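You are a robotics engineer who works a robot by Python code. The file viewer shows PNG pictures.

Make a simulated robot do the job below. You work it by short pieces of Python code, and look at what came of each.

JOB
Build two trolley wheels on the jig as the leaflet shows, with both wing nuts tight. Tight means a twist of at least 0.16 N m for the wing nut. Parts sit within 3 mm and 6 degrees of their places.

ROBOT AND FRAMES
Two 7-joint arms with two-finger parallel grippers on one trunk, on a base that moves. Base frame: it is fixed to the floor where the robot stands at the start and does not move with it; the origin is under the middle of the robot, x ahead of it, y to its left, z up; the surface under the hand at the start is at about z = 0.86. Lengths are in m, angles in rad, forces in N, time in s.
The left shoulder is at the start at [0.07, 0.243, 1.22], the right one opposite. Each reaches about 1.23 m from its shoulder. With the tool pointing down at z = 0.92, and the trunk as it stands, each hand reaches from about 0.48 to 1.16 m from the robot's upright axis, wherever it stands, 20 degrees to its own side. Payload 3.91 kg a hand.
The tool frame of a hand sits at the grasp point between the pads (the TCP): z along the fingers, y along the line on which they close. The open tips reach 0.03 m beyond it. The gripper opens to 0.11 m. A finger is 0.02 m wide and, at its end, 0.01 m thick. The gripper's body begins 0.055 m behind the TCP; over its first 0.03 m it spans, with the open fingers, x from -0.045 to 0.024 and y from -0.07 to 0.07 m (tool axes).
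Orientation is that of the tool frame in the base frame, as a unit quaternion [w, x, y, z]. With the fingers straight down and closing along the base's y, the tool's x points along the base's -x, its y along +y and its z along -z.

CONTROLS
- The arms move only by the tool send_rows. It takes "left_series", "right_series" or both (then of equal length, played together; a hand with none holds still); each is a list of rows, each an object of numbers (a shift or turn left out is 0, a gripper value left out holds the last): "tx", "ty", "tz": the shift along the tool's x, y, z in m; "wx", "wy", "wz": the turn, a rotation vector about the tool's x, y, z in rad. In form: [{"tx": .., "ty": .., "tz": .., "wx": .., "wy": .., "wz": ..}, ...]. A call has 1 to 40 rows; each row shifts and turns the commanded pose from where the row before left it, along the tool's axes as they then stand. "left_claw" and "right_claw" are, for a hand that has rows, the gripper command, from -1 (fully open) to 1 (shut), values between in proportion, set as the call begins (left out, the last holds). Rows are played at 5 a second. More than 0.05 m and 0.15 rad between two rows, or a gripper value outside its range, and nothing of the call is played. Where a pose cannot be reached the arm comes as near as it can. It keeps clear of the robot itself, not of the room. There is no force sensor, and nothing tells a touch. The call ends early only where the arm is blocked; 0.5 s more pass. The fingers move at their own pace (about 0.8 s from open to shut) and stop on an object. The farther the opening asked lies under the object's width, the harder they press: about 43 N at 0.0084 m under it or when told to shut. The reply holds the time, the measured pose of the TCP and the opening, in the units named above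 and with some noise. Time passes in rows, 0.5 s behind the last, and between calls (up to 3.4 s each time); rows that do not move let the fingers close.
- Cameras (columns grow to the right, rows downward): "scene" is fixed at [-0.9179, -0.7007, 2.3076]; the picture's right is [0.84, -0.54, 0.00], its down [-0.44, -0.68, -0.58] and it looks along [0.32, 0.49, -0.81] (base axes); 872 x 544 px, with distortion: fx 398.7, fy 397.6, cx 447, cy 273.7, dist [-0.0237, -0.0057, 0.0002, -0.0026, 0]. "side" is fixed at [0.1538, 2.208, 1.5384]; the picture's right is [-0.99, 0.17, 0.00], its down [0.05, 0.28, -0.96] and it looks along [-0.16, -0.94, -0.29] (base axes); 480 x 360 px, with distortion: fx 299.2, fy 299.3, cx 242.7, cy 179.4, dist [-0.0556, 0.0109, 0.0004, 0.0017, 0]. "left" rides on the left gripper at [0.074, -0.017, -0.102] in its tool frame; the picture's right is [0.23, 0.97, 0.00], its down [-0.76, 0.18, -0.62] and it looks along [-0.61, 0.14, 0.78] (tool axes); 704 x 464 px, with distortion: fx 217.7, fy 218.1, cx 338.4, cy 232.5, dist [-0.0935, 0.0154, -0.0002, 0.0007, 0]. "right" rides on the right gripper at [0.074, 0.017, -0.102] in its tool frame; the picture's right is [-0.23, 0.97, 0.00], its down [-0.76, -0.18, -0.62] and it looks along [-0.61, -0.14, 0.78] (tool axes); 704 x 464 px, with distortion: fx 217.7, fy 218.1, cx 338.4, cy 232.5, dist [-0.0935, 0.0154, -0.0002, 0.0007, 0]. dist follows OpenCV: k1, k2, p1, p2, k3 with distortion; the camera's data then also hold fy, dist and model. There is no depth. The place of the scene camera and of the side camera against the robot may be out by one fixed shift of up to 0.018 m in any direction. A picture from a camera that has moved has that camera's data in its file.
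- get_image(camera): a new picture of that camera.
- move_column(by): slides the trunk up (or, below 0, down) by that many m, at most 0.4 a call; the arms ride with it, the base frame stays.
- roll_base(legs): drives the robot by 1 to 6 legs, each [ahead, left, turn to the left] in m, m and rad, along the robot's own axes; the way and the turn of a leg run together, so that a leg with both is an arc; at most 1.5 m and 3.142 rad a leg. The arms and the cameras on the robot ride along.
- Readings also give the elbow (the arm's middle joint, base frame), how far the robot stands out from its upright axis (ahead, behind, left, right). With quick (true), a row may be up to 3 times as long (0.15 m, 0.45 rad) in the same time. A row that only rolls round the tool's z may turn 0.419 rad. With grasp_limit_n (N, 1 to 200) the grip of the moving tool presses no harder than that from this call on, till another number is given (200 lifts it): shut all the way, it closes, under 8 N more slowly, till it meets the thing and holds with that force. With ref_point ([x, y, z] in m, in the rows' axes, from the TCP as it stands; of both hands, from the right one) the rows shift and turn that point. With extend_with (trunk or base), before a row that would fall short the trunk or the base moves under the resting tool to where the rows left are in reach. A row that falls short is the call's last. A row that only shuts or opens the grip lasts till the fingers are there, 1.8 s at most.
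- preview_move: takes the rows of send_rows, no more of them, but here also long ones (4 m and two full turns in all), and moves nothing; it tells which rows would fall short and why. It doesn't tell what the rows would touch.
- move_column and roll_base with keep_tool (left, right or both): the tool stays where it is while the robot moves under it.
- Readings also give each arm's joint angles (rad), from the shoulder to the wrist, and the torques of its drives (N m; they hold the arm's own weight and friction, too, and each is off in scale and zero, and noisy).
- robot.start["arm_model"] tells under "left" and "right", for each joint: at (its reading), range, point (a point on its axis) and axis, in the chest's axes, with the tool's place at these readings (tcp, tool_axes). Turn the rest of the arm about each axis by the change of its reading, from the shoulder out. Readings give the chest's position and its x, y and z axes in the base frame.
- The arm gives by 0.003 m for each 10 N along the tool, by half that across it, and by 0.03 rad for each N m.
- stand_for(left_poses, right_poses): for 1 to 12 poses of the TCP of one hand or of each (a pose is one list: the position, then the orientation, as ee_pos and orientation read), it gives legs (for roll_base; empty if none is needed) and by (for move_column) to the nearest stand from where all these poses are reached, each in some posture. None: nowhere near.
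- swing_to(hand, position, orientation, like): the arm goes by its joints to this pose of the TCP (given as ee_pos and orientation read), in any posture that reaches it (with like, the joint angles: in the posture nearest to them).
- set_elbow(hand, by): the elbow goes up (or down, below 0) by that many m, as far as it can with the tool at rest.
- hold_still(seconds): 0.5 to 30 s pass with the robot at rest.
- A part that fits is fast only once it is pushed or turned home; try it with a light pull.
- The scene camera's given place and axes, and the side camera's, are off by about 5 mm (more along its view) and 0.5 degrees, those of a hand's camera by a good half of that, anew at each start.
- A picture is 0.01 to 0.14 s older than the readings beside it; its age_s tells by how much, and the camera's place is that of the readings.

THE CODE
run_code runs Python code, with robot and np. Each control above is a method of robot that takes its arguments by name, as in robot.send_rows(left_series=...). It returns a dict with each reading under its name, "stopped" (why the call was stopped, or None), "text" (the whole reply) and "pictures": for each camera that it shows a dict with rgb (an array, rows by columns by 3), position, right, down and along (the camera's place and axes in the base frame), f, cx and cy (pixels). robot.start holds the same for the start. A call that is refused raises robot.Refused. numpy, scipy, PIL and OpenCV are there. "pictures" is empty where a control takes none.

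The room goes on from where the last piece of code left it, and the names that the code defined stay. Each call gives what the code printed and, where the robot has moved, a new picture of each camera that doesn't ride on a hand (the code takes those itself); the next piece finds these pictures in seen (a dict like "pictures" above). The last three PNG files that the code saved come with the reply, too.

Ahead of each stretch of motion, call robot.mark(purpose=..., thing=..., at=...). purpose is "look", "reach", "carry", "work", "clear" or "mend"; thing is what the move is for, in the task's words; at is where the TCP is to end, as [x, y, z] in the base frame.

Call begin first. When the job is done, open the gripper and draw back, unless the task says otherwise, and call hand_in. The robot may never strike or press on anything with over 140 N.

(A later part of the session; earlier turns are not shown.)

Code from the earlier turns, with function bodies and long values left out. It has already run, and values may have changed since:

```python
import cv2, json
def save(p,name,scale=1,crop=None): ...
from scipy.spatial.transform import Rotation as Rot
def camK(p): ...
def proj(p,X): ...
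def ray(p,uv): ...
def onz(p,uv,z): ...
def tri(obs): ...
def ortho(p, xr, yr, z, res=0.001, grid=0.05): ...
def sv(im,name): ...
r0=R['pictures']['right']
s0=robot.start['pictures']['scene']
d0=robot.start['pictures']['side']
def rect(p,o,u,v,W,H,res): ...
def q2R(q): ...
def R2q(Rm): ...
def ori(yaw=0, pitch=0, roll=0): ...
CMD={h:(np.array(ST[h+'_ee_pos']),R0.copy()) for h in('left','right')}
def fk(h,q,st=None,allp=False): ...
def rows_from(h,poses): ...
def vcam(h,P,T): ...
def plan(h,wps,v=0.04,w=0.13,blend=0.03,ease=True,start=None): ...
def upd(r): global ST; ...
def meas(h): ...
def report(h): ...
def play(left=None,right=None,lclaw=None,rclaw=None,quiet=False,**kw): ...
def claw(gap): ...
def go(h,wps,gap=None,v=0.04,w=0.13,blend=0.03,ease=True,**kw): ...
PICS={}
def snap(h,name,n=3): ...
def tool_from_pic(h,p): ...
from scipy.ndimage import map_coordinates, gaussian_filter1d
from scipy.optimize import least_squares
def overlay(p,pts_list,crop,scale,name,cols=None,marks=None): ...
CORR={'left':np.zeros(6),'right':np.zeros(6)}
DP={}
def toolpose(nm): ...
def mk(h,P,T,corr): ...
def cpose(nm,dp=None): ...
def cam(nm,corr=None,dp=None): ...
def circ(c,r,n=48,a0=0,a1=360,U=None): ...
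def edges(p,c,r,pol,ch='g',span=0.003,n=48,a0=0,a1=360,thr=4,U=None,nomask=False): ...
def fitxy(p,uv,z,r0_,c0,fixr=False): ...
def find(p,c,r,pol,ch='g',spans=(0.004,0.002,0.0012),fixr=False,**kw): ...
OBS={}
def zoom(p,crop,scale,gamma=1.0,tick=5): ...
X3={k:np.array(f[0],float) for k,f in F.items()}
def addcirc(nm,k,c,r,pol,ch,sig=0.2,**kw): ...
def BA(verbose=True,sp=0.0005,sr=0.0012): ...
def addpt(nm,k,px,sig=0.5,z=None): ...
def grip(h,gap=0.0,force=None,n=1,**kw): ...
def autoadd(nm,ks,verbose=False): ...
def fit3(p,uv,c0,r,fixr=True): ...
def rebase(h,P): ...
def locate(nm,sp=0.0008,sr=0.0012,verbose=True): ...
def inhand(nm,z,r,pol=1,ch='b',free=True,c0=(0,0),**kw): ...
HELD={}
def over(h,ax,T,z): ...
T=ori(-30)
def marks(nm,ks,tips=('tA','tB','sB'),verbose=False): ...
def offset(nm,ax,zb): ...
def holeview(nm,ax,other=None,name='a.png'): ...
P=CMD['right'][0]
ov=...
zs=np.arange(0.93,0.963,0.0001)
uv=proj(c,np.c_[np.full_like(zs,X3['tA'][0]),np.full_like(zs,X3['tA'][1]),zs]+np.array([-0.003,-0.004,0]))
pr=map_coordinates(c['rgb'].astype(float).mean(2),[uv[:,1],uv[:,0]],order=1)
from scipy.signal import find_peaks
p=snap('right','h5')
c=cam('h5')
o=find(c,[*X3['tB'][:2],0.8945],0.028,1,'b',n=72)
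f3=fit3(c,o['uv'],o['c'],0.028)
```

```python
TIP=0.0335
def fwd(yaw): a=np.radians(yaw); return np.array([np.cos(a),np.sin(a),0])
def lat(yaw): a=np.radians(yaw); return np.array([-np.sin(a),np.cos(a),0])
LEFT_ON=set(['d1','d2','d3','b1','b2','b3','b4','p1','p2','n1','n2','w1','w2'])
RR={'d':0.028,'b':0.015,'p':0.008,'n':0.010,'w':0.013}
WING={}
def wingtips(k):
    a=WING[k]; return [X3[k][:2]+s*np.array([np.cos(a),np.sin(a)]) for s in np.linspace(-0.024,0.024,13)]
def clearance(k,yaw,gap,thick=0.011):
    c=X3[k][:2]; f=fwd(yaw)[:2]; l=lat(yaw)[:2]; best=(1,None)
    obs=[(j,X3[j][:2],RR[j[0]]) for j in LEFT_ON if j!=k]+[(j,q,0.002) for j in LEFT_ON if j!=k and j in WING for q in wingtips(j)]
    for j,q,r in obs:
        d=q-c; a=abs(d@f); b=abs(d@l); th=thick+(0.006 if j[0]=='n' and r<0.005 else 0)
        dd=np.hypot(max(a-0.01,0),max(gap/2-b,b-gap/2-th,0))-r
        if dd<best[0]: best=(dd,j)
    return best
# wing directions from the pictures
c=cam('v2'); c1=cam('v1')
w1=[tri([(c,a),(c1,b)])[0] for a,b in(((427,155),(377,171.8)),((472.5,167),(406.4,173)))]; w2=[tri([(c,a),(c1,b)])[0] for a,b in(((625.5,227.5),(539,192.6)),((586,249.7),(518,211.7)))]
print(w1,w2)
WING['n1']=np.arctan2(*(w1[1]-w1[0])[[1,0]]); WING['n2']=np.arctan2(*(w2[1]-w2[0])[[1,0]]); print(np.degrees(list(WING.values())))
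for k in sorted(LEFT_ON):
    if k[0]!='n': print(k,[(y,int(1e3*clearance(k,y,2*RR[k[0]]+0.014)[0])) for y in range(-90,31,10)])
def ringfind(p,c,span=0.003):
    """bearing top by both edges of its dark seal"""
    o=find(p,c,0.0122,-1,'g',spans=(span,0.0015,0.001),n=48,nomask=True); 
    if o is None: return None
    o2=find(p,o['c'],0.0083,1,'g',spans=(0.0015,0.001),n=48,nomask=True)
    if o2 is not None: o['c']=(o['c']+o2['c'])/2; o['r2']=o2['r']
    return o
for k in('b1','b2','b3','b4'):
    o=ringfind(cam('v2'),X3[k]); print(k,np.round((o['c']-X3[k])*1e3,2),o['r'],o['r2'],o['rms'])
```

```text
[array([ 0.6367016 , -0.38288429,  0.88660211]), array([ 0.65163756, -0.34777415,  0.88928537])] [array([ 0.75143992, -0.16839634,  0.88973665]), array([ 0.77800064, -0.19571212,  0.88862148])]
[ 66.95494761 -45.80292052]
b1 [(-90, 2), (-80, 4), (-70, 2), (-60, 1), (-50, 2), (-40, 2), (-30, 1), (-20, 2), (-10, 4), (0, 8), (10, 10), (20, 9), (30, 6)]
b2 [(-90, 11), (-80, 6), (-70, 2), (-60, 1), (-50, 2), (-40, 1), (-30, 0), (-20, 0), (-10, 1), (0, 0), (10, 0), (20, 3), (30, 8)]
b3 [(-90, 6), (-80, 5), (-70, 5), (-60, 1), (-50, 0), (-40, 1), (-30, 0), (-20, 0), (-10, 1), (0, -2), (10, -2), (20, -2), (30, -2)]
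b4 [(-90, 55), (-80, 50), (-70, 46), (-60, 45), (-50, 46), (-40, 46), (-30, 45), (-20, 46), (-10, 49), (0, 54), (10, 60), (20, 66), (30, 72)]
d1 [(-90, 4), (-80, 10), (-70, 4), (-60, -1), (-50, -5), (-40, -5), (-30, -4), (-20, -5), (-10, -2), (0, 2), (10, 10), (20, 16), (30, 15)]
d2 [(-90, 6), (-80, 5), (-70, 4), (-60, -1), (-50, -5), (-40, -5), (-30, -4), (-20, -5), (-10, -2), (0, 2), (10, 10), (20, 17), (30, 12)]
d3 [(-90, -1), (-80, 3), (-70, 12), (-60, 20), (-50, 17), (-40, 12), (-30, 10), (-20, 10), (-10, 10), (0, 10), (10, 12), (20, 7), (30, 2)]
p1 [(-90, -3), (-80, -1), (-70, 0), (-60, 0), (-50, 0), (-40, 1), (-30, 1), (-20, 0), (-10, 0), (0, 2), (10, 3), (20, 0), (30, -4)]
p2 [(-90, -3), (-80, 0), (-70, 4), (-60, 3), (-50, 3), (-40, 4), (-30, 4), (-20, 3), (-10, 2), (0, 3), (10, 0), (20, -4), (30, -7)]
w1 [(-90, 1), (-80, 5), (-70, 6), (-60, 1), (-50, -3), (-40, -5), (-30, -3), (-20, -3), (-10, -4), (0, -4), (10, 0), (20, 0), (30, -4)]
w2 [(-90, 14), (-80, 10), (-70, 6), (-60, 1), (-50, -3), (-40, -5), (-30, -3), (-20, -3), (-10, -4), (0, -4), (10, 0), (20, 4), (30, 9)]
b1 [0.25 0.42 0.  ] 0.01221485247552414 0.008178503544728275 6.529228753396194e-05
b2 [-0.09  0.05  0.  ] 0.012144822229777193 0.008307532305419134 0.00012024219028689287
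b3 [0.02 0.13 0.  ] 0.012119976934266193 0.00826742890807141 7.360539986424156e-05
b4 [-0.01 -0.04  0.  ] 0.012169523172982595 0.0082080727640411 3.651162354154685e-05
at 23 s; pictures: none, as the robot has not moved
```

```python
robot.mark(purpose='reach',thing='first bearing',at=[*X3['b4'][:2],0.901])
P=CMD['right'][0]; T=ori(-30)
go('right',[(P+0.035*fwd(-30)+[0,0,0.03],T),((*X3['b4'][:2],0.95),T),((*X3['b4'][:2],0.925),T)],blend=[0.03,0.02])
p=snap('right','k1'); c=cam('k1'); o=ringfind(c,X3['b4']); print(toolpose('k1')[0],np.round((o['c']-X3['b4'])*1e3,2),o['r'],o['rms'],o['n'])
overlay(p,[o['uv']],(0,0,704,300),2,'a.png');
```

```text
right t 24.7 pos [ 0.5739 -0.4535  0.9247] err mm [ 0.5 -3.1 -0.3] rot mrad [ 1.4 -2.4  1.6] gap 0.0654 
   q [0.635, 1.353, -0.747, 2.19, -1.782, 1.587, -1.864] tau [23.18, 43.2, 11.48, 4.57, -0.06, -0.19, -0.05] stop None
[ 0.573843   -0.4525303   0.92641544] [-0.57  0.34  0.  ] 0.01211738954227544 5.0597689558027896e-05 48
at 25 s; pictures: scene, side, a.png
```

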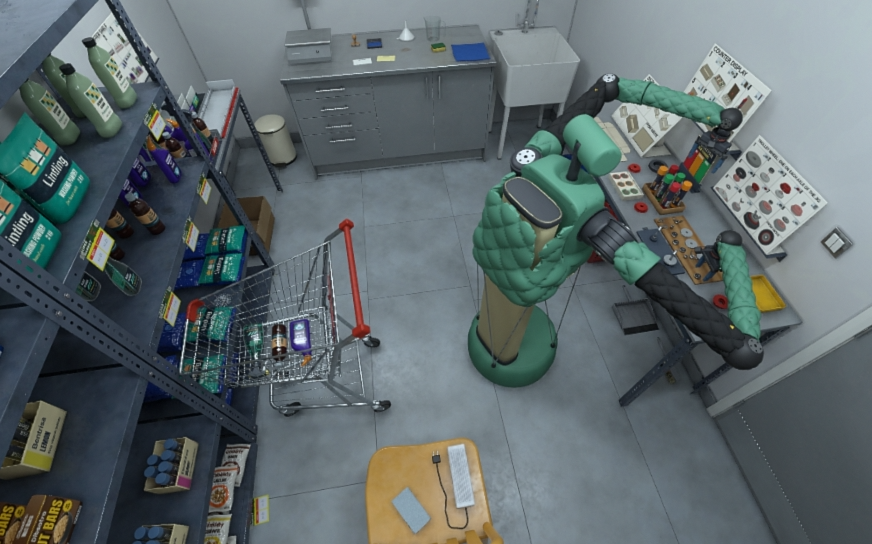

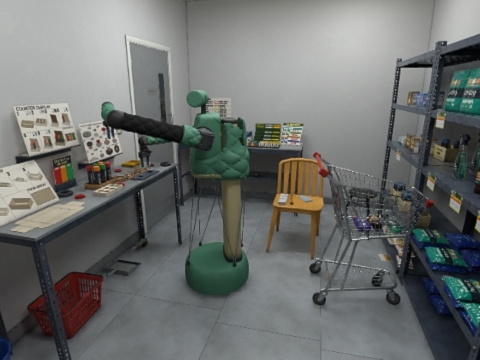

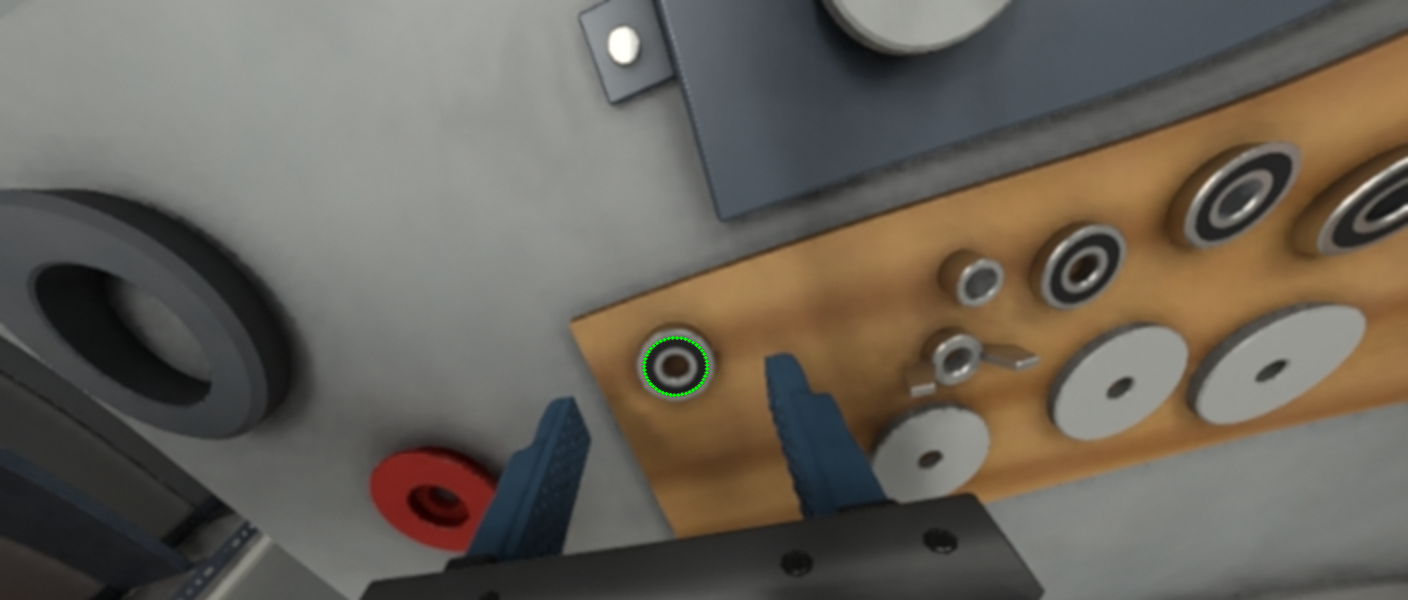

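```python
def tcam(nm):
    h=PICS[nm]['hand']; c=mk(h,np.zeros(3),np.eye(3),CORR[h]); c['rgb']=PICS[nm]['rgb']; return c
def ring_in(nm,z,c0=(0,0)):
    c=tcam(nm); o=ringfind(c,[*c0,z]); o['f3']=fit3(c,o['uv'],o['c'],0.01217)
    print('ring in hand',np.round(o['c']*1e3,2),'r',round(o['r']*1e3,2),'rms',round(o['rms']*1e3,2),o['n'],'| free',np.round(o['f3'][0][:3]*1e3,2),'tilt',np.round(np.degrees(o['f3'][0][3:]),1)); return o
tgt=np.array([*X3['b4'][:2],0.9005])
go('right',[(tgt,T)],v=0.01,gap=0.048)
p=snap('right','k2'); print(tool_from_pic('right',p)[0]); o=ring_in('k2',0.9005-0.8746)
assert abs(o['c'][0])<0.0025 and abs(o['c'][1])<0.004 and abs(meas('right')[0][2]-0.9005)<0.002
grip('right',0,20)
p=snap('right','k3'); print(tool_from_pic('right',p)[0]); o=ring_in('k3',0.9005-0.8746)
overlay(p,[o['uv']],(260,140,410,270),5,'a.png');
```

```text
right t 25.9 pos [ 0.5742 -0.4501  0.901 ] err mm [0.8 0.3 0.5] rot mrad [4.9 2.8 1.6] gap 0.0479 
   q [0.606, 1.34, -0.766, 2.178, -1.813, 1.555, -1.866] tau [23.12, 44.82, 11.74, 6.02, -0.08, -0.19, -0.05] stop None
[ 0.57344919 -0.45037296  0.90165377]
ring in hand [ 0.48  0.18 25.9 ] r 12.18 rms 0.06 48 | free [ 0.83  0.28 25.29] tilt [0.8 0.2]
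right t 27.3 pos [ 0.574  -0.4503  0.9013] err mm [0.6 0.1 0.8] rot mrad [4.4 0.9 1.6] gap 0.0288 
   q [0.606, 1.342, -0.766, 2.178, -1.813, 1.553, -1.868] tau [22.61, 41.64, 10.75, 5.62, -0.01, -0.22, -0.13] stop None
[ 0.57331798 -0.45068833  0.9019491 ]
ring in hand [ 0.78 -0.24 25.9 ] r 12.16 rms 0.05 48 | free [ 1.   -0.19 25.53] tilt [ 0.8 -0.2]
at 27 s; pictures: scene, side, a.png
```

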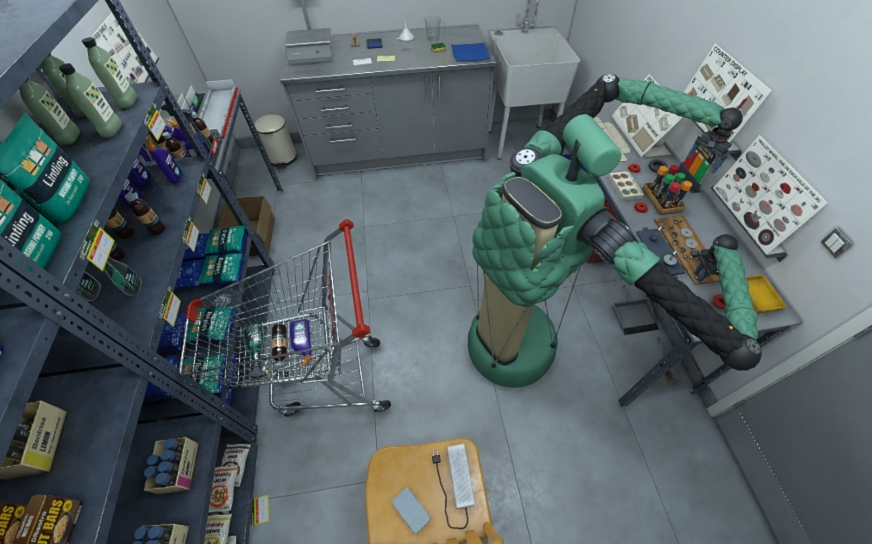

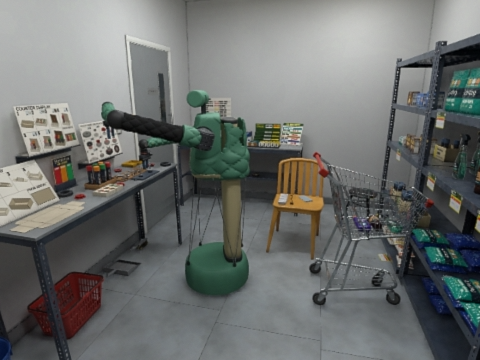

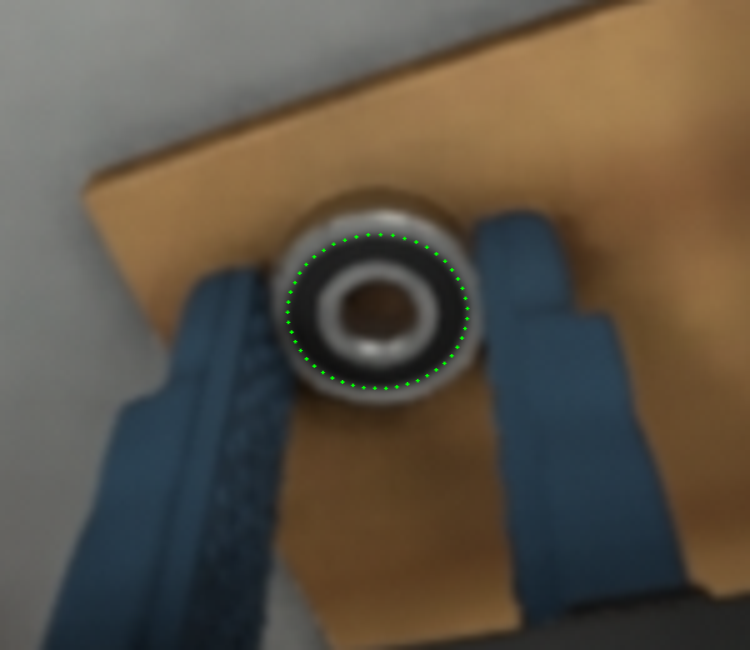

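```python
BA_=np.array([0.919,-0.394]); BB_=np.array([0.394,0.919])
def ab(X): return np.stack([X[...,:2]@BA_,X[...,:2]@BB_],-1)
c=cam('h1'); JIG=ab(onz(c,[(262,127),(548,22)],0.870)); JIG2=ab(onz(cam('c1'),[(299,161),(551,80)],0.870)); print(JIG,JIG2,ab(np.array([X3[k] for k in('c1','c2','c3','tA','tB','sB')])))
UU,VV=np.meshgrid(np.arange(704.),np.arange(464.))
_n=cv2.undistortPointsIter(np.stack([UU,VV],-1).reshape(-1,1,2),camK(r0)[0],r0['dist'],None,None,(3,50,1e-9)).reshape(464,704,2); NRM=np.dstack([_n,np.ones((464,704))])
def planepts(p,z):
    K,d,Rm,c=camK(p); v=NRM@Rm; t=(z-c[2])/np.minimum(v[...,2],-1e-3); return c+v*t[...,None]
def handmask(nm,held_r=0.0):
    p=PICS[nm]; c=tcam(nm); m=np.zeros((464,704),np.uint8); g=p['gap']/2
    def hull(P): cv2.fillConvexPoly(m,cv2.convexHull(np.round(proj(c,np.array(P))).astype(np.int32)),1)
    for s in(1,-1): hull([(x,s*y,z) for x in(-.013,.013) for y in(g-.002,g+.022) for z in(0.034,-0.05)])
    if held_r: hull(np.r_[circ((0,0,0.04),held_r),circ((0,0,0.01),held_r)])
    m[(VV>=(285-(UU-190)*0.145)) if p['hand']=='right' else (VV>=(243+(UU-170)*0.15))]=1
    return m
def nrmimg(im):
    g=im.astype(np.float32).mean(2); g=np.log(g+15); g=g-cv2.GaussianBlur(g,(0,0),6); return np.clip(128+g*160,0,255).astype(np.uint8)
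def track(nm,ref,held_r=0.03,excl=(),verbose=True,show=None,zone=None):
    cr=cam(ref); mr=handmask(ref,0.03); mc=handmask(nm,held_r); d=DP.get(nm,np.zeros(6))
    for it in range(2):
        cc=cam(nm,dp=d); Xs=[];us=[]
        for z,box in zone or ((0.870,(0.53,0.672,-0.185,0.15)),(0.8655,(0.672,0.85,-0.245,0.195))):
            X=planepts(cc,z); uv=proj(cr,X).astype(np.float32); w=cv2.remap(cr['rgb'],uv[...,0],uv[...,1],cv2.INTER_CUBIC)
            bad=cv2.remap(mr,uv[...,0],uv[...,1],cv2.INTER_NEAREST,borderValue=1)|mc; bad[:2]=1; bad[:,:2]=1; bad[:,-2:]=1
            for cm in(cc,cr):
                for k,r_,z0,z1 in [('tA',0.007,0.87,0.965),('tB',0.007,0.87,0.965)]+list(excl):
                    q=proj(cm,np.r_[circ([*X3[k][:2],z0],r_,12),circ([*X3[k][:2],z1],r_,12)])
                    if q.min()<-2000: continue
                    mm=np.zeros_like(mc); cv2.fillConvexPoly(mm,cv2.convexHull(np.round(q).astype(np.int32)),1)
                    bad|= mm if cm is cc else cv2.remap(mm,uv[...,0],uv[...,1],cv2.INTER_NEAREST)
            A=ab(X); ok=((A[...,0]>box[0])&(A[...,0]<box[1])&(A[...,1]>box[2])&(A[...,1]<box[3])&(cv2.dilate(bad,np.ones((15,15),np.uint8))==0)).astype(np.uint8)
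            g0=nrmimg(w); g1=nrmimg(PICS[nm]['rgb'])
            pts=cv2.goodFeaturesToTrack(g0,40,0.04,7,mask=ok,blockSize=7)
            if pts is None: continue
            q,st,er=cv2.calcOpticalFlowPyrLK(g0,g1,pts,None,winSize=(13,13),maxLevel=1,criteria=(3,40,0.005))
            for a,b,s_,e_ in zip(pts[:,0],q[:,0],st[:,0],er[:,0]):
                if s_ and e_<9 and np.linalg.norm(a-b)<5: Xs.append(X[int(round(a[1])),int(round(a[0]))]); us.append(b)
        if len(Xs)<4: print('track: too few',len(Xs)); return cpose(nm)
        Xs=np.array(Xs); us=np.array(us); P0,T0=toolpose(nm); h=PICS[nm]['hand']
        def f(x): return np.r_[((proj(mk(h,P0+x[:3],Rot.from_rotvec(x[3:]).as_matrix()@T0,CORR[h]),Xs)-us)/0.3).ravel(),x[:3]/0.0008,x[3:]/0.001]
        s=least_squares(f,d,x_scale=1e-3,loss='soft_l1'); s=least_squares(f,s.x,x_scale=1e-3,loss='cauchy',f_scale=1.5); d=s.x
    DP[nm]=d; res=np.linalg.norm(f(d)[:-6].reshape(-1,2)*0.3,axis=1); OBS[nm,'trk']=us[res<0.6]
    if verbose: print(nm,'tracked',len(Xs),'inl',int((res<0.6).sum()),'med px %.2f'%np.median(res),'dp',np.round(d*1e3,1),'->',np.round(cpose(nm)[0],4))
    return cpose(nm)
for n in('h1','h3'): print(np.round(cpose(n)[0],4)); track(n,'h2'); offset(n,'tB',0.0335)
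old=DP['h2'].copy(); print(np.round(cpose('h2')[0],4)); track('h2','c1'); offset('h2','tB',0.0335)
holeview('h3','tB')
```

```text
[[ 0.55396322 -0.15491087]
 [ 0.55349265  0.11086854]] [[ 0.66098179 -0.15572539]
 [ 0.66153295  0.11042804]] [[ 0.67746189 -0.2234649 ]
 [ 0.67728608  0.17767833]
 [ 0.83786375 -0.22298647]
 [ 0.60781116  0.048877  ]
 [ 0.60786311 -0.0950075 ]
 [ 0.60704219 -0.16987678]]
[ 0.5197 -0.3243  0.9988]
h1 tracked 33 inl 33 med px 0.14 dp [ 1.4 -0.7  0.7  0.2 -0.5 -0.2] -> [ 0.5204 -0.3245  0.9989]
part bottom minus axle tip, mm [-1.07  2.01  2.87]
[ 0.521  -0.3264  0.9913]
h3 tracked 34 inl 34 med px 0.20 dp [ 1.1 -0.5  0.6  0.2  2.4  1.3] -> [ 0.5217 -0.3266  0.9916]
part bottom minus axle tip, mm [ 0.11 -0.03 -4.44]
[ 0.522  -0.3264  0.9992]
h2 tracked 4 inl 2 med px 0.57 dp [ 0.  -1.3 -0.2 -0.3  0.3 15.7] -> [ 0.5221 -0.3279  0.9991]
part bottom minus axle tip, mm [ 0.67 -1.38  3.07]
at 27 s; pictures: a.png
```

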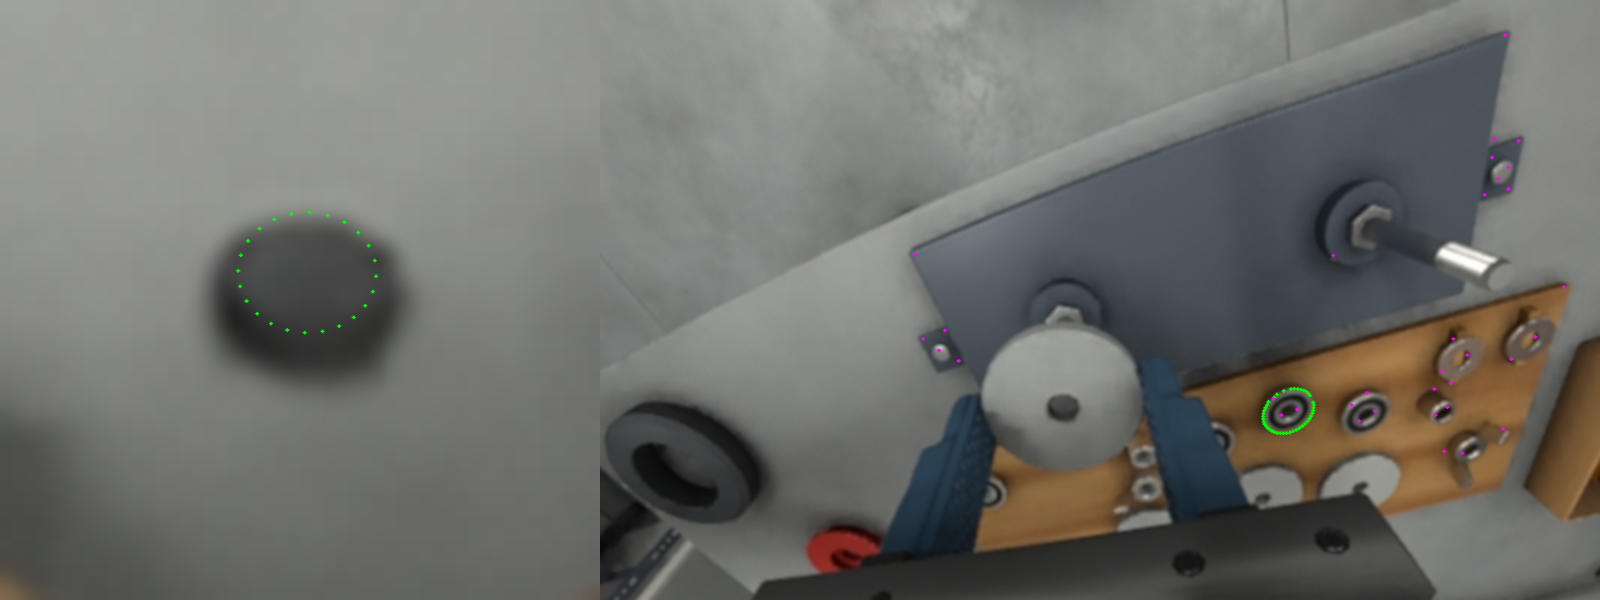

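```python
DP['h2']=old+np.array([-0.0004,0.0001,-0.0001,0,0,0])
LEFT_ON.discard('b4')
HELD['right']=ring_in('k3',0.0267)['c']; ZB={'right':0.0357}
def carry(h,ax,T,via,zb,dz=0.003,v=0.04,**kw):
    z=X3[ax][2]+zb+dz; H=over(h,ax,T,z)
    poses=plan(h,list(via)+[(H+[0,0,0.022],T),(H+[0,0,0.006],T)],v=v,blend=[0.04]*len(via)+[0.016])
    poses+=[(H+[0,0,0.002],T),(H,T)]
    return play(**{h:poses},**kw)
robot.mark(purpose='carry',thing='bearing onto the right axle',at=[0.521,-0.327,0.931])
P=CMD['right'][0]
carry('right','tB',T,[(P+[0,0,0.075],T)],ZB['right'])
p=snap('right','k4'); ring_in('k4',0.0267); track('k4','h2',0.018); e=offset('k4','tB',ZB['right']); holeview('k4','tB')
```

```text
ring in hand [ 0.32 -0.36 26.7 ] r 12.24 rms 0.05 48 | free [ 1.   -0.19 25.53] tilt [ 0.8 -0.2]
right t 29.5 pos [ 0.5212 -0.3279  1.0018] err mm [-0.6 -1.2  0.6] rot mrad [4.9 2.8 1.6] gap 0.0288 
   q [0.785, 1.183, -0.738, 2.398, -1.7, 1.82, -1.541] tau [25.65, 32.62, 10.02, 4.68, 0.0, -0.17, -0.22] stop None
ring in hand [ 0.31 -0.35 26.7 ] r 12.23 rms 0.05 48 | free [ 0.89 -0.19 25.73] tilt [0.5 0. ]
k4 tracked 35 inl 34 med px 0.12 dp [-0.5  0.4  0.8  0.1 -1.   1.3] -> [ 0.5208 -0.3268  1.0039]
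part bottom minus axle tip, mm [-1.12  0.16  5.62]
at 29 s; pictures: scene, side, a.png
```

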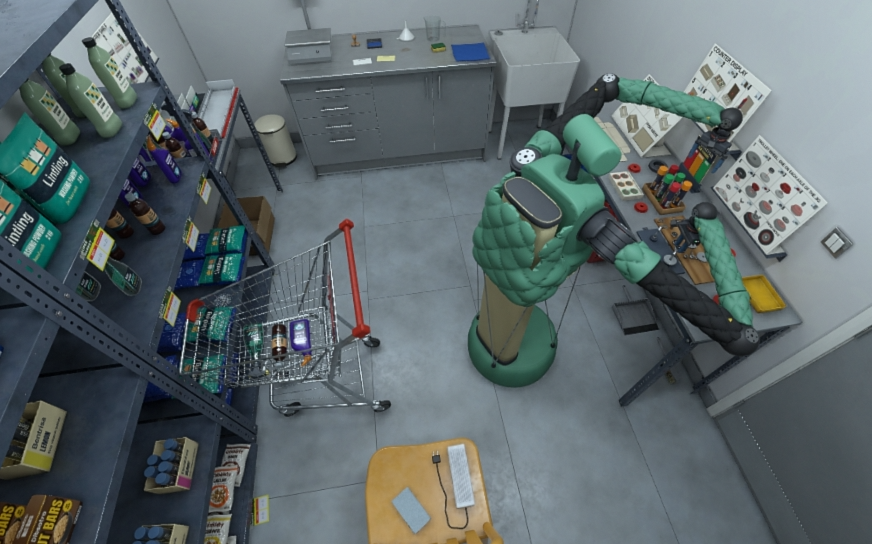

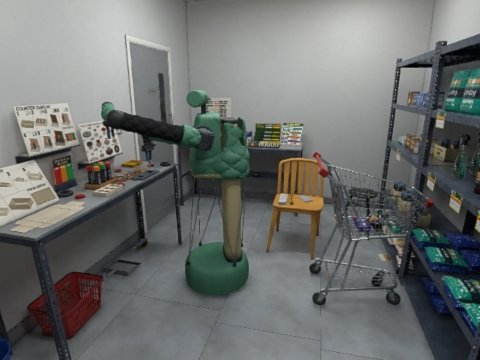

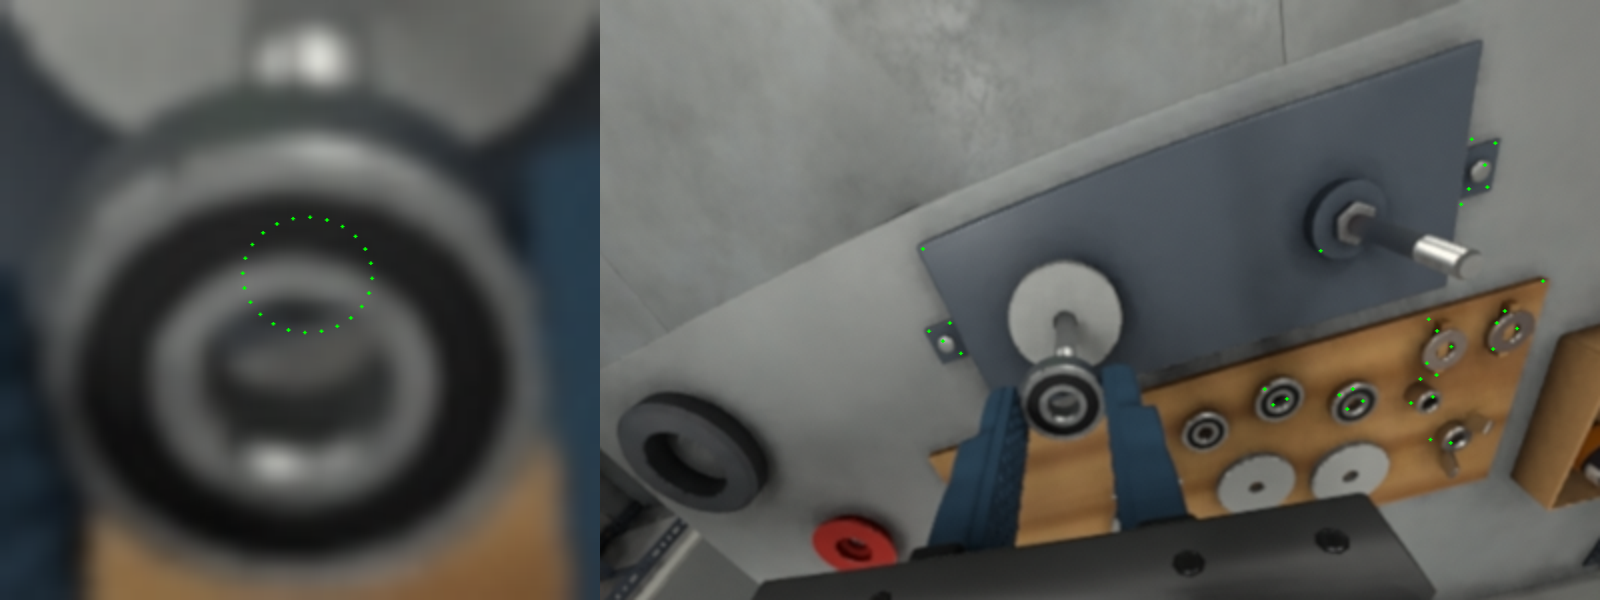

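```python
def insert(h,e,depth=0.008,gain=0.6):
    P,T=CMD[h]; P=P-gain*np.array([e[0],e[1],0])
    return play(**{h:[(P-[0,0,0.001],T),(P-[0,0,0.001+(depth-0.001)*0.45],T),(P-[0,0,depth],T)]})
insert('right',e)
p=snap('right','k5'); ring_in('k5',0.0267); track('k5','h2',0.018); e=offset('k5','tB',ZB['right']); holeview('k5','tB')
```

```text
right t 30.3 pos [ 0.5232 -0.3266  0.9938] err mm [0.8 0.2 0.6] rot mrad [4.9 2.8 1.6] gap 0.0288 
   q [0.773, 1.182, -0.747, 2.393, -1.719, 1.81, -1.548] tau [25.03, 32.35, 9.78, 4.71, -0.08, -0.15, -0.17] stop None
ring in hand [ 0.31 -0.35 26.7 ] r 12.23 rms 0.04 48 | free [ 0.87 -0.2  25.76] tilt [0.5 0.1]
k5 tracked 35 inl 34 med px 0.18 dp [-0.7 -0.9  0.7  0.3  1.2 -0.2] -> [ 0.5222 -0.327   0.9947]
part bottom minus axle tip, mm [ 0.23 -0.04 -3.53]
at 30 s; pictures: scene, side, a.png
```

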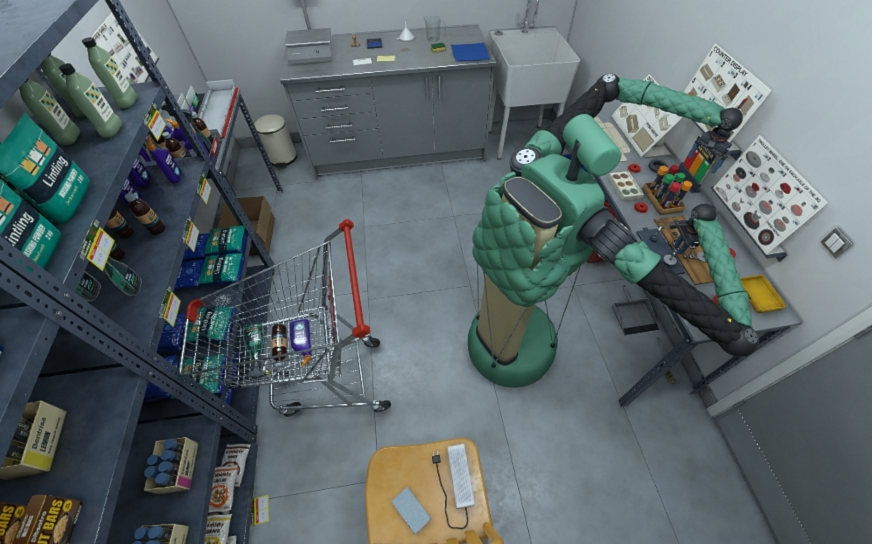

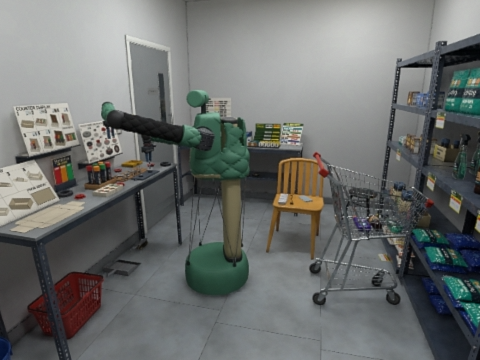

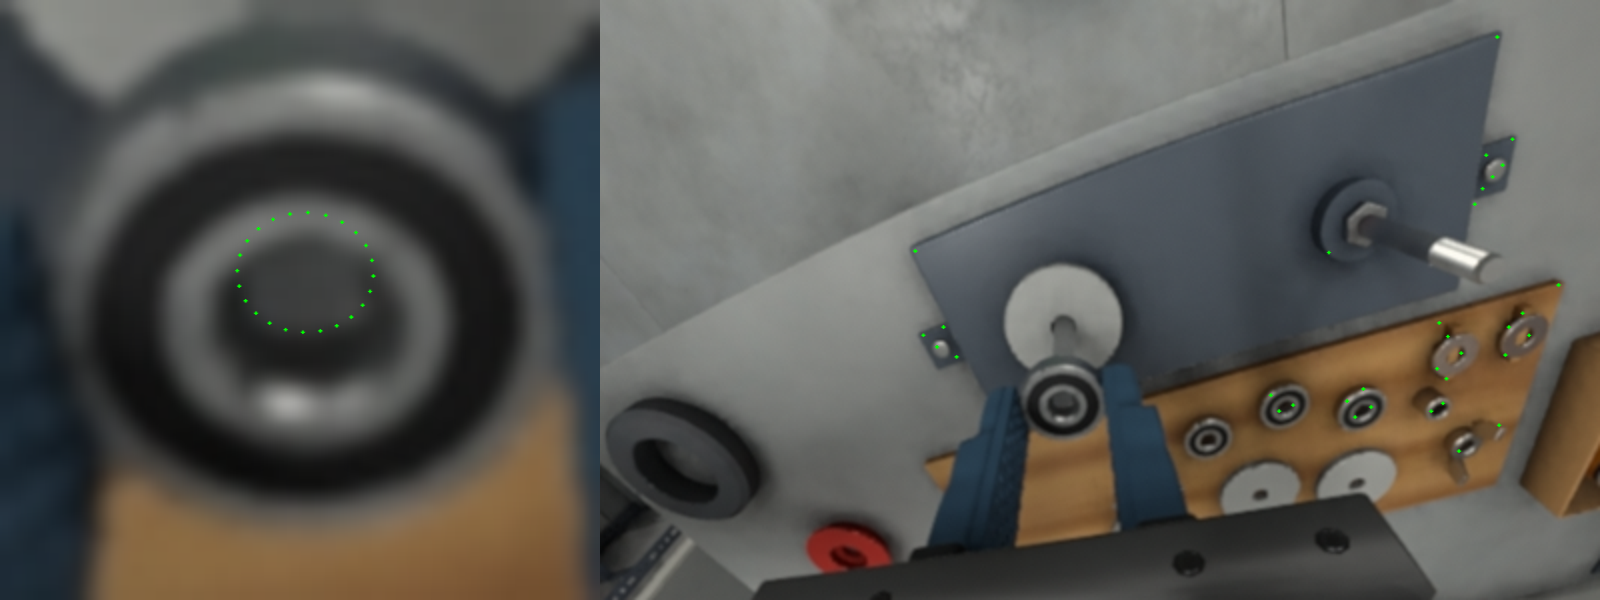

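```python
P=CMD['right'][0]
go('right',[((P[0]-0.0002,P[1],0.9298),T)],v=0.014)
p=snap('right','k6'); print(toolpose('k6')[0]); 
cl,cr,cv=cam('l0'),cam('r0'),cam('v1')
h=lambda x,y:(x/2-.25,y/2-.25)
for k,o in dict(l1=[(cl,h(823,199)),(cr,h(1201,285)),(cv,h(1338,228))],l2=[(cl,h(918,429)),(cr,h(1297,404))],red=[(cl,h(746,328)),(cr,h(1228,428))],green=[(cl,h(806,372)),(cr,h(1275,436))],orange=[(cl,h(698,386)),(cr,h(1179,473))],
   orange2=[(cl,h(858,410)),(cr,h(1322,445))],red2=[(cl,h(804,460)),(cr,h(1257,490))],boxc=[(cl,h(722,227)),(cr,h(1138,331))],tube=[(cl,h(936,228)),(cr,h(1334,259))]).items(): print(k,tri(o))
sv(np.hstack([zoom(PICS['l0'],(370,180,490,290),6,0.7,tick=10),zoom(s0,(620,120,740,230),6,0.8,tick=10)]),'a.png')
sv(np.hstack([zoom(PICS['leaf'],(460,0,704,200),4,0.8,tick=10),zoom(d0,(0,95,160,228),6,0.8,tick=10)[:800]if 0 else np.pad(zoom(d0,(0,95,130,228),6,0.8,tick=10),((0,2),(0,0),(0,0)))]),'b.png')
```

```text
right t 31.8 pos [ 0.5217 -0.3266  0.9314] err mm [-0.5  0.2  1.6] rot mrad [4.4 0.9 1.6] gap 0.0288 
   q [0.681, 1.187, -0.803, 2.377, -1.843, 1.721, -1.574] tau [23.09, 33.85, 8.96, 7.88, 0.26, -0.14, -0.16] stop None
[ 0.5216344  -0.32653627  0.93118413]
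l1 (array([ 0.70212264, -0.01241967,  0.87362332]), [0.00016160303586117364, 0.0008159767859690656, 0.0006782275821123695])
l2 (array([0.90688847, 0.2130043 , 0.87879345]), [0.00105296200484965, 0.00105296200484956])
red (array([ 0.78942274, -0.07781053,  1.01864291]), [0.0006189300590010818, 0.000618930059001229])
green (array([ 0.8112545 , -0.020718  ,  1.01972082]), [0.0009167238128301271, 0.0009167238128301751])
orange (array([ 0.84422059, -0.09991099,  1.01863314]), [0.0004102016669831868, 0.00041020166698343204])
orange2 (array([0.83281179, 0.03476624, 1.02164707]), [9.008394648439894e-05, 9.008394648461829e-05])
red2 (array([0.8936188 , 0.01236002, 1.02016188]), [2.5860480605897835e-05, 2.5860480605833894e-05])
boxc (array([ 0.7392208, -0.0965909,  0.8981755]), [0.006658542874818569, 0.006658542874818711])
tube (array([0.69494628, 0.09756481, 0.88776837]), [4.980149900049367e-05, 4.9801499000253654e-05])
at 32 s; pictures: scene, side, a.png, b.png
```

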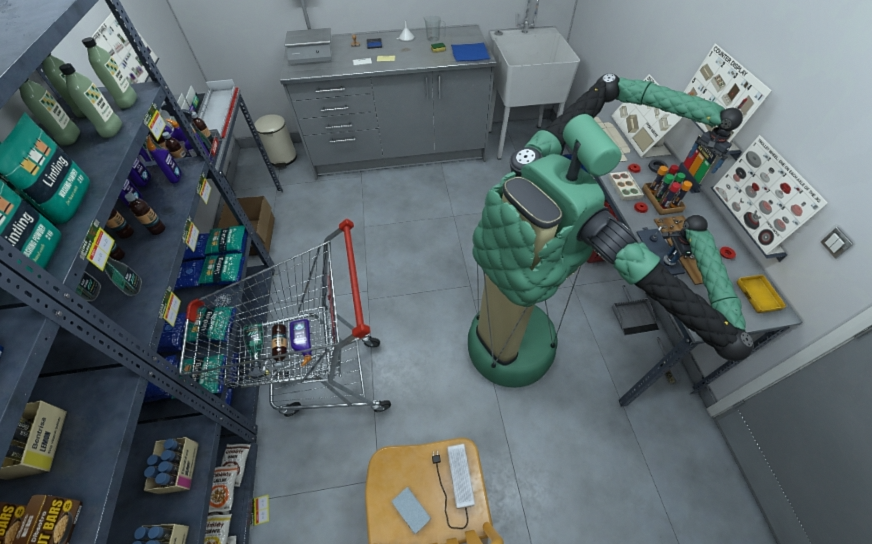

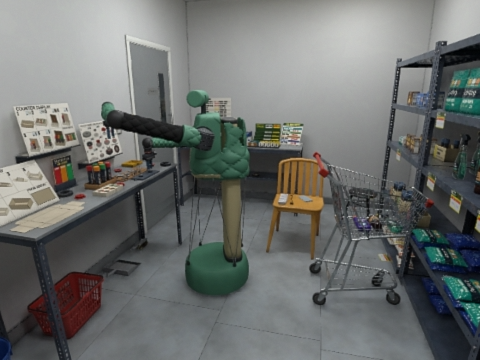

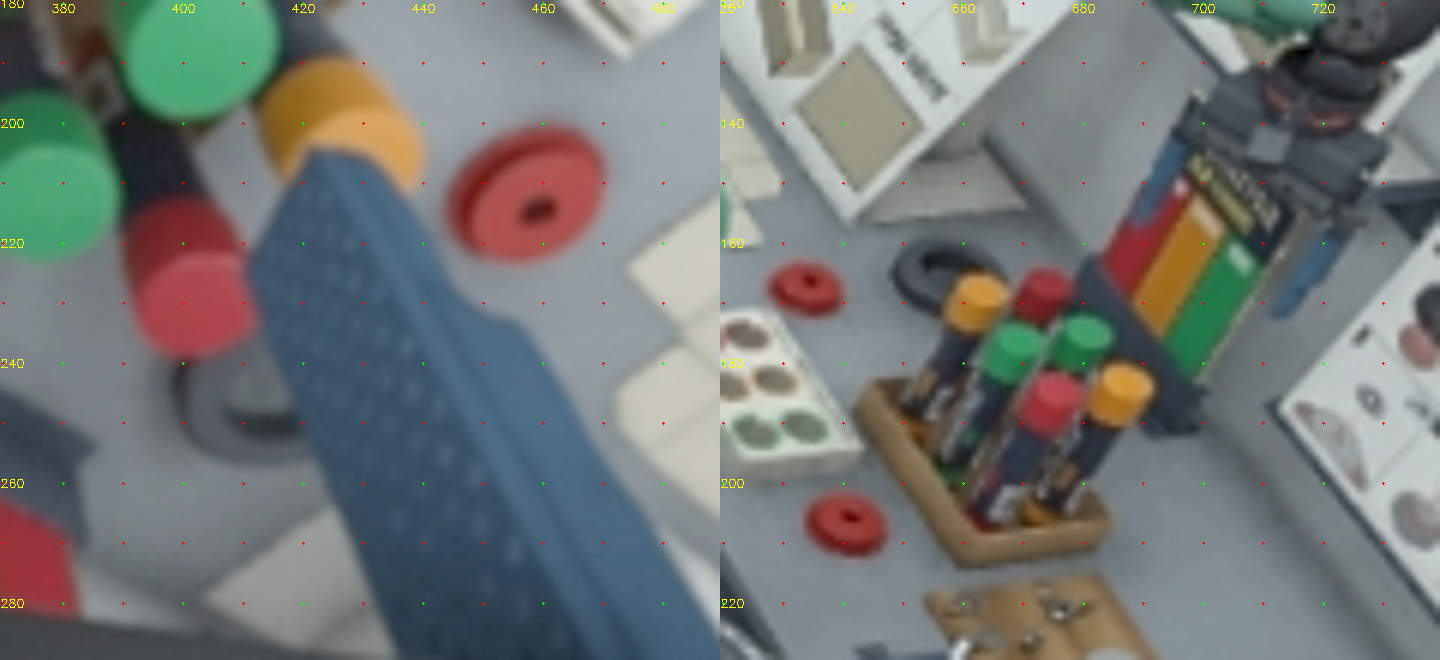

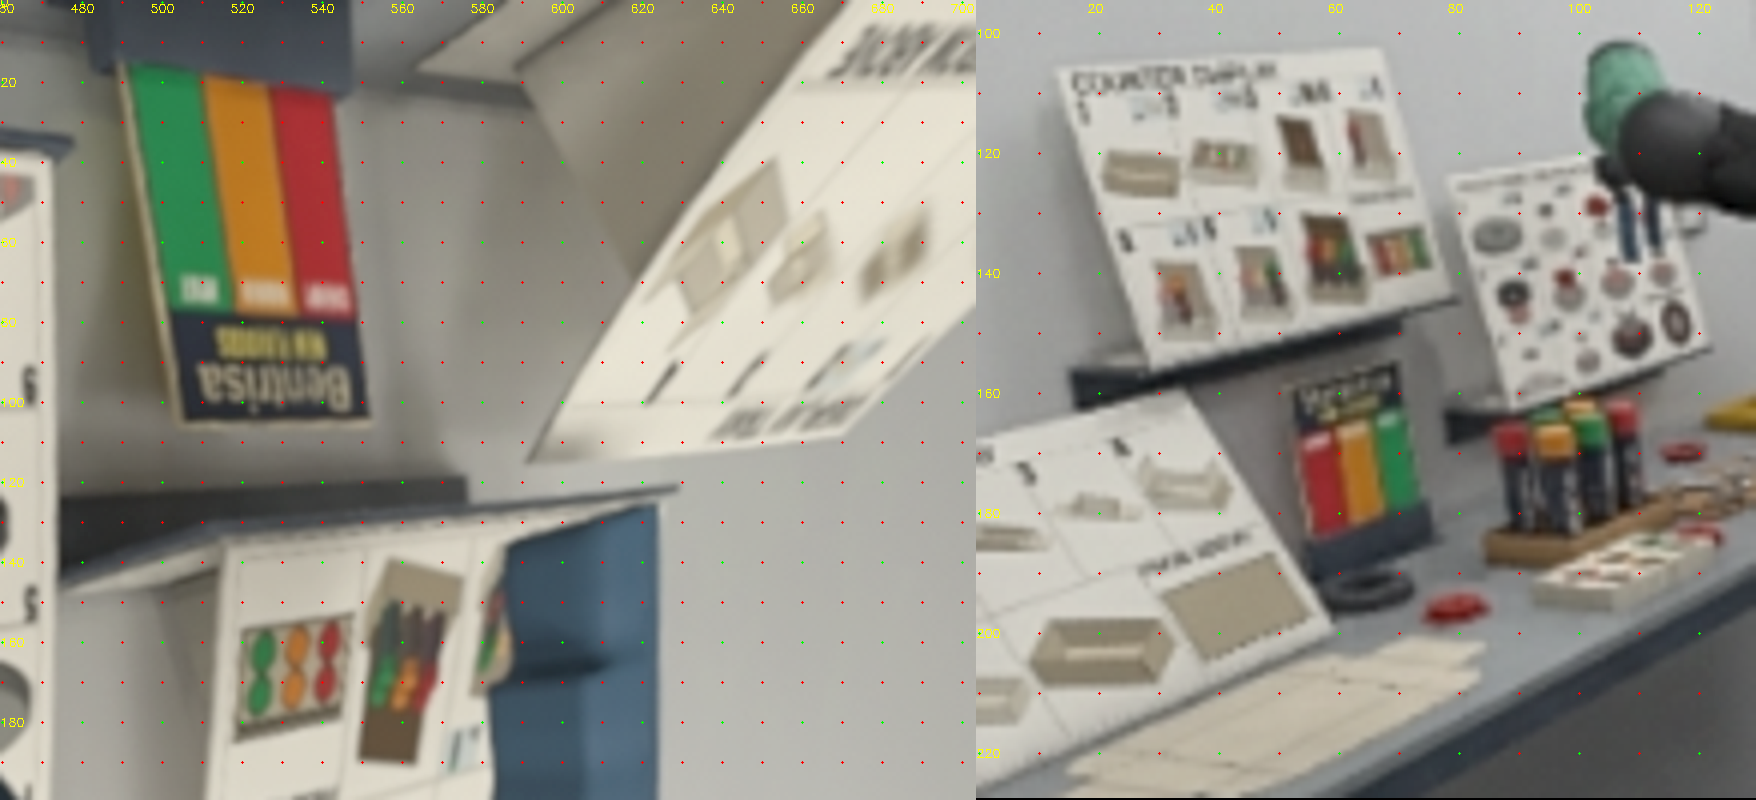

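```python
cf=cam('leaf')
for k,o in dict(shelfL=[(cf,(629,121.5)),(d0,(28,157.5))],shelfR=[(cf,(513,131)),(d0,(80,145))],cardTL=[(cf,(552,104)),(d0,(51,158.5))],cardTR=[(cf,(504,105)),(d0,(69,155.3))],
     trayTR=[(cf,(591,115)),(d0,(34,159.5))],trayBR=[(s0,(641,156.5)),(d0,(59,200))]).items(): X,e_=tri(o); print(k,np.round(X,3),np.round(e_,3),np.round(ab(X),3))
print('tyre',onz(s0,(657,165),0.88),onz(cl,(413,243),0.88),ab(onz(cl,(413,243),0.88)))
print('l2',ab(np.array([0.907,0.213])))
for P,y in(((0.907,0.213,0.93),0),((1.04,0.145,0.91),0),((0.578,-0.195,0.93),-30),((0.521,-0.327,0.93),-30)):
    print(P,robot.preview_move(left_series=rows_from('left',[(np.array(P),ori(y))]))['text'])
print(robot.preview_move(right_series=rows_from('right',[(np.array([0.55,-0.3,1.03]),ori(-30)),(np.array([0.702,-0.012,1.0]),ori(-23)),(np.array([0.702,-0.012,0.90]),ori(-23))]))['text'])
```

```text
shelfL [1.145 0.279 1.158] [0.002 0.002] [0.943 0.708]
shelfR [ 0.972 -0.123  1.158] [0.002 0.002] [0.941 0.27 ]
cardTL [1.107 0.065 1.098] [0.007 0.007] [0.992 0.496]
cardTR [ 1.046 -0.084  1.092] [0.001 0.001] [0.994 0.335]
trayTR [1.152 0.199 1.126] [0.004 0.004] [0.981 0.637]
trayBR [1.019 0.263 0.872] [0.001 0.001] [0.833 0.643]
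tyre [1.02831616 0.15867662 0.88      ] [1.02395433 0.13782874 0.88      ] [0.88670951 0.53010262]
l2 [0.749611 0.553105]
(0.907, 0.213, 0.93) every row is in reach
(1.04, 0.145, 0.91) every row is in reach
(0.578, -0.195, 0.93) every row is in reach
(0.521, -0.327, 0.93) left hand would fall short: row 1 (row 1: the arm would meet the other arm; short by 0.144 m and 0.175 rad; the last pose is in reach with the trunk moved by -0.3 m; with extend_with the robot looks for a place from which the rows are in reach)
every row is in reach
at 32 s; pictures: scene, side
```

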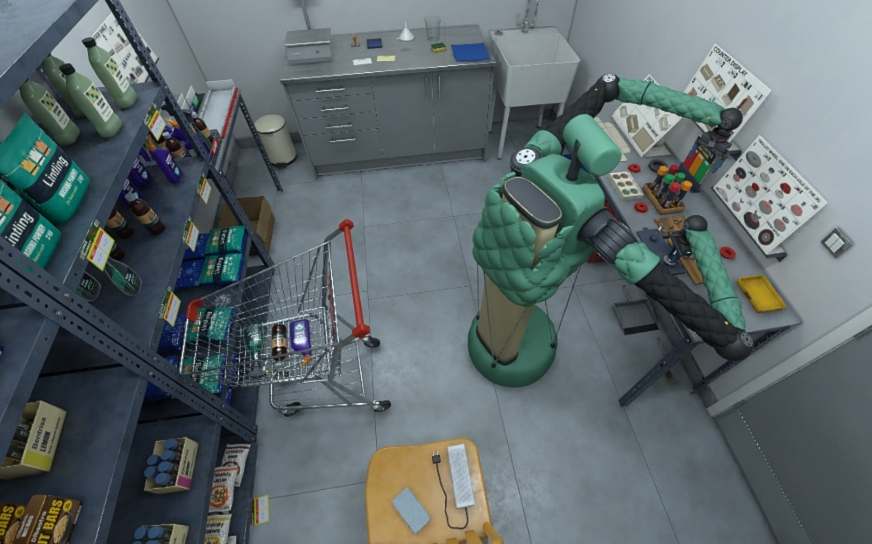

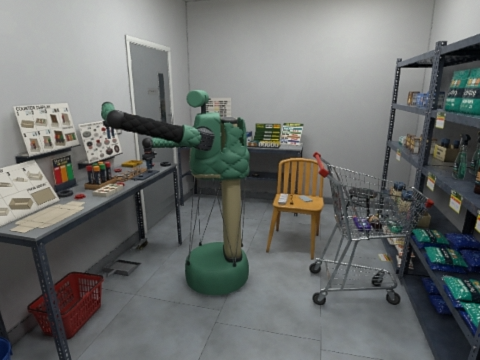

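```python
robot.mark(purpose='clear',thing='bearing on the right axle',at=CMD['right'][0].tolist())
grip('right',0.05)
p=snap('right','k7'); o=ringfind(cam('k7'),[*X3['tB'][:2],0.904]); print('bearing top',fit3(cam('k7'),o['uv'],o['c'],0.01217))
X3['l1']=np.array([0.7021,-0.0124,0.8745]); X3['l2']=np.array([0.908,0.214,0.8745])
rebase('left',meas('left')[0])
P=CMD['right'][0]
pr=plan('right',[(P+0.015*fwd(-30)+[0,0,0.085],ori(-28)),((0.69,-0.035,1.01),ori(-23)),((*X3['l1'][:2],0.945),ori(-23)),((*X3['l1'][:2],0.93),ori(-23))],blend=[0.03,0.04,0.01])
pl=plan('left',[((0.85,0.19,1.14),ori(-15)),((0.90,0.213,1.0),ori(-23)),((*X3['l2'][:2],0.945),ori(-23))],blend=[0.08,0.03])
print(len(pl),len(pr)); N=max(len(pl),len(pr))
print(robot.preview_move(left_series=rows_from('left',pl+[pl[-1]]*(N-len(pl))),right_series=rows_from('right',pr+[pr[-1]]*(N-len(pr))))['text'])
robot.mark(purpose='reach',thing='lower hub halves',at=[*X3['l1'][:2],0.899])
play(left=pl,right=pr,rclaw=claw(0.082),lclaw=claw(0.082))
p=snap('right','m1'); q=snap('left','L1'); sv(np.vstack([zoom(p,(0,0,704,290),2,tick=0),zoom(q,(0,0,704,290),2,tick=0)]),'a.png')
```

```text
right t 32.4 pos [ 0.5226 -0.3259  0.9296] err mm [ 0.4  0.9 -0.2] rot mrad [-2.3  6.8  3.6] gap 0.0501 
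   q [0.684, 1.183, -0.805, 2.375, -1.843, 1.73, -1.576] tau [24.52, 34.62, 10.37, 5.46, 0.03, 0.03, -0.14] stop None
bearing top (array([ 0.52155307, -0.32561688,  0.90539266,  0.01011789, -0.00827653]), np.float64(5.622704630798024e-05))
15 14
every row is in reach
left t 36.6 pos [0.9068 0.2128 0.951 ] err mm [-1.2 -1.2  6. ] rot mrad [-4.3 -1.2 -1.2] gap 0.0819 
   q [1.58, 0.651, -1.712, 1.45, -1.555, 1.428, -2.747] tau [52.9, -0.2, 17.64, -0.02, 0.49, 0.06, 0.81] stop None
right t 36.6 pos [ 0.704  -0.0147  0.9318] err mm [ 1.9 -2.3  1.8] rot mrad [ 2.  -0.4 -3.2] gap 0.082 
   q [1.25, 0.532, -1.354, 1.894, -1.827, 1.698, -1.426] tau [48.41, 3.41, 12.81, 6.59, 0.09, -0.05, -0.1] stop None
at 37 s; pictures: scene, side, a.png
```

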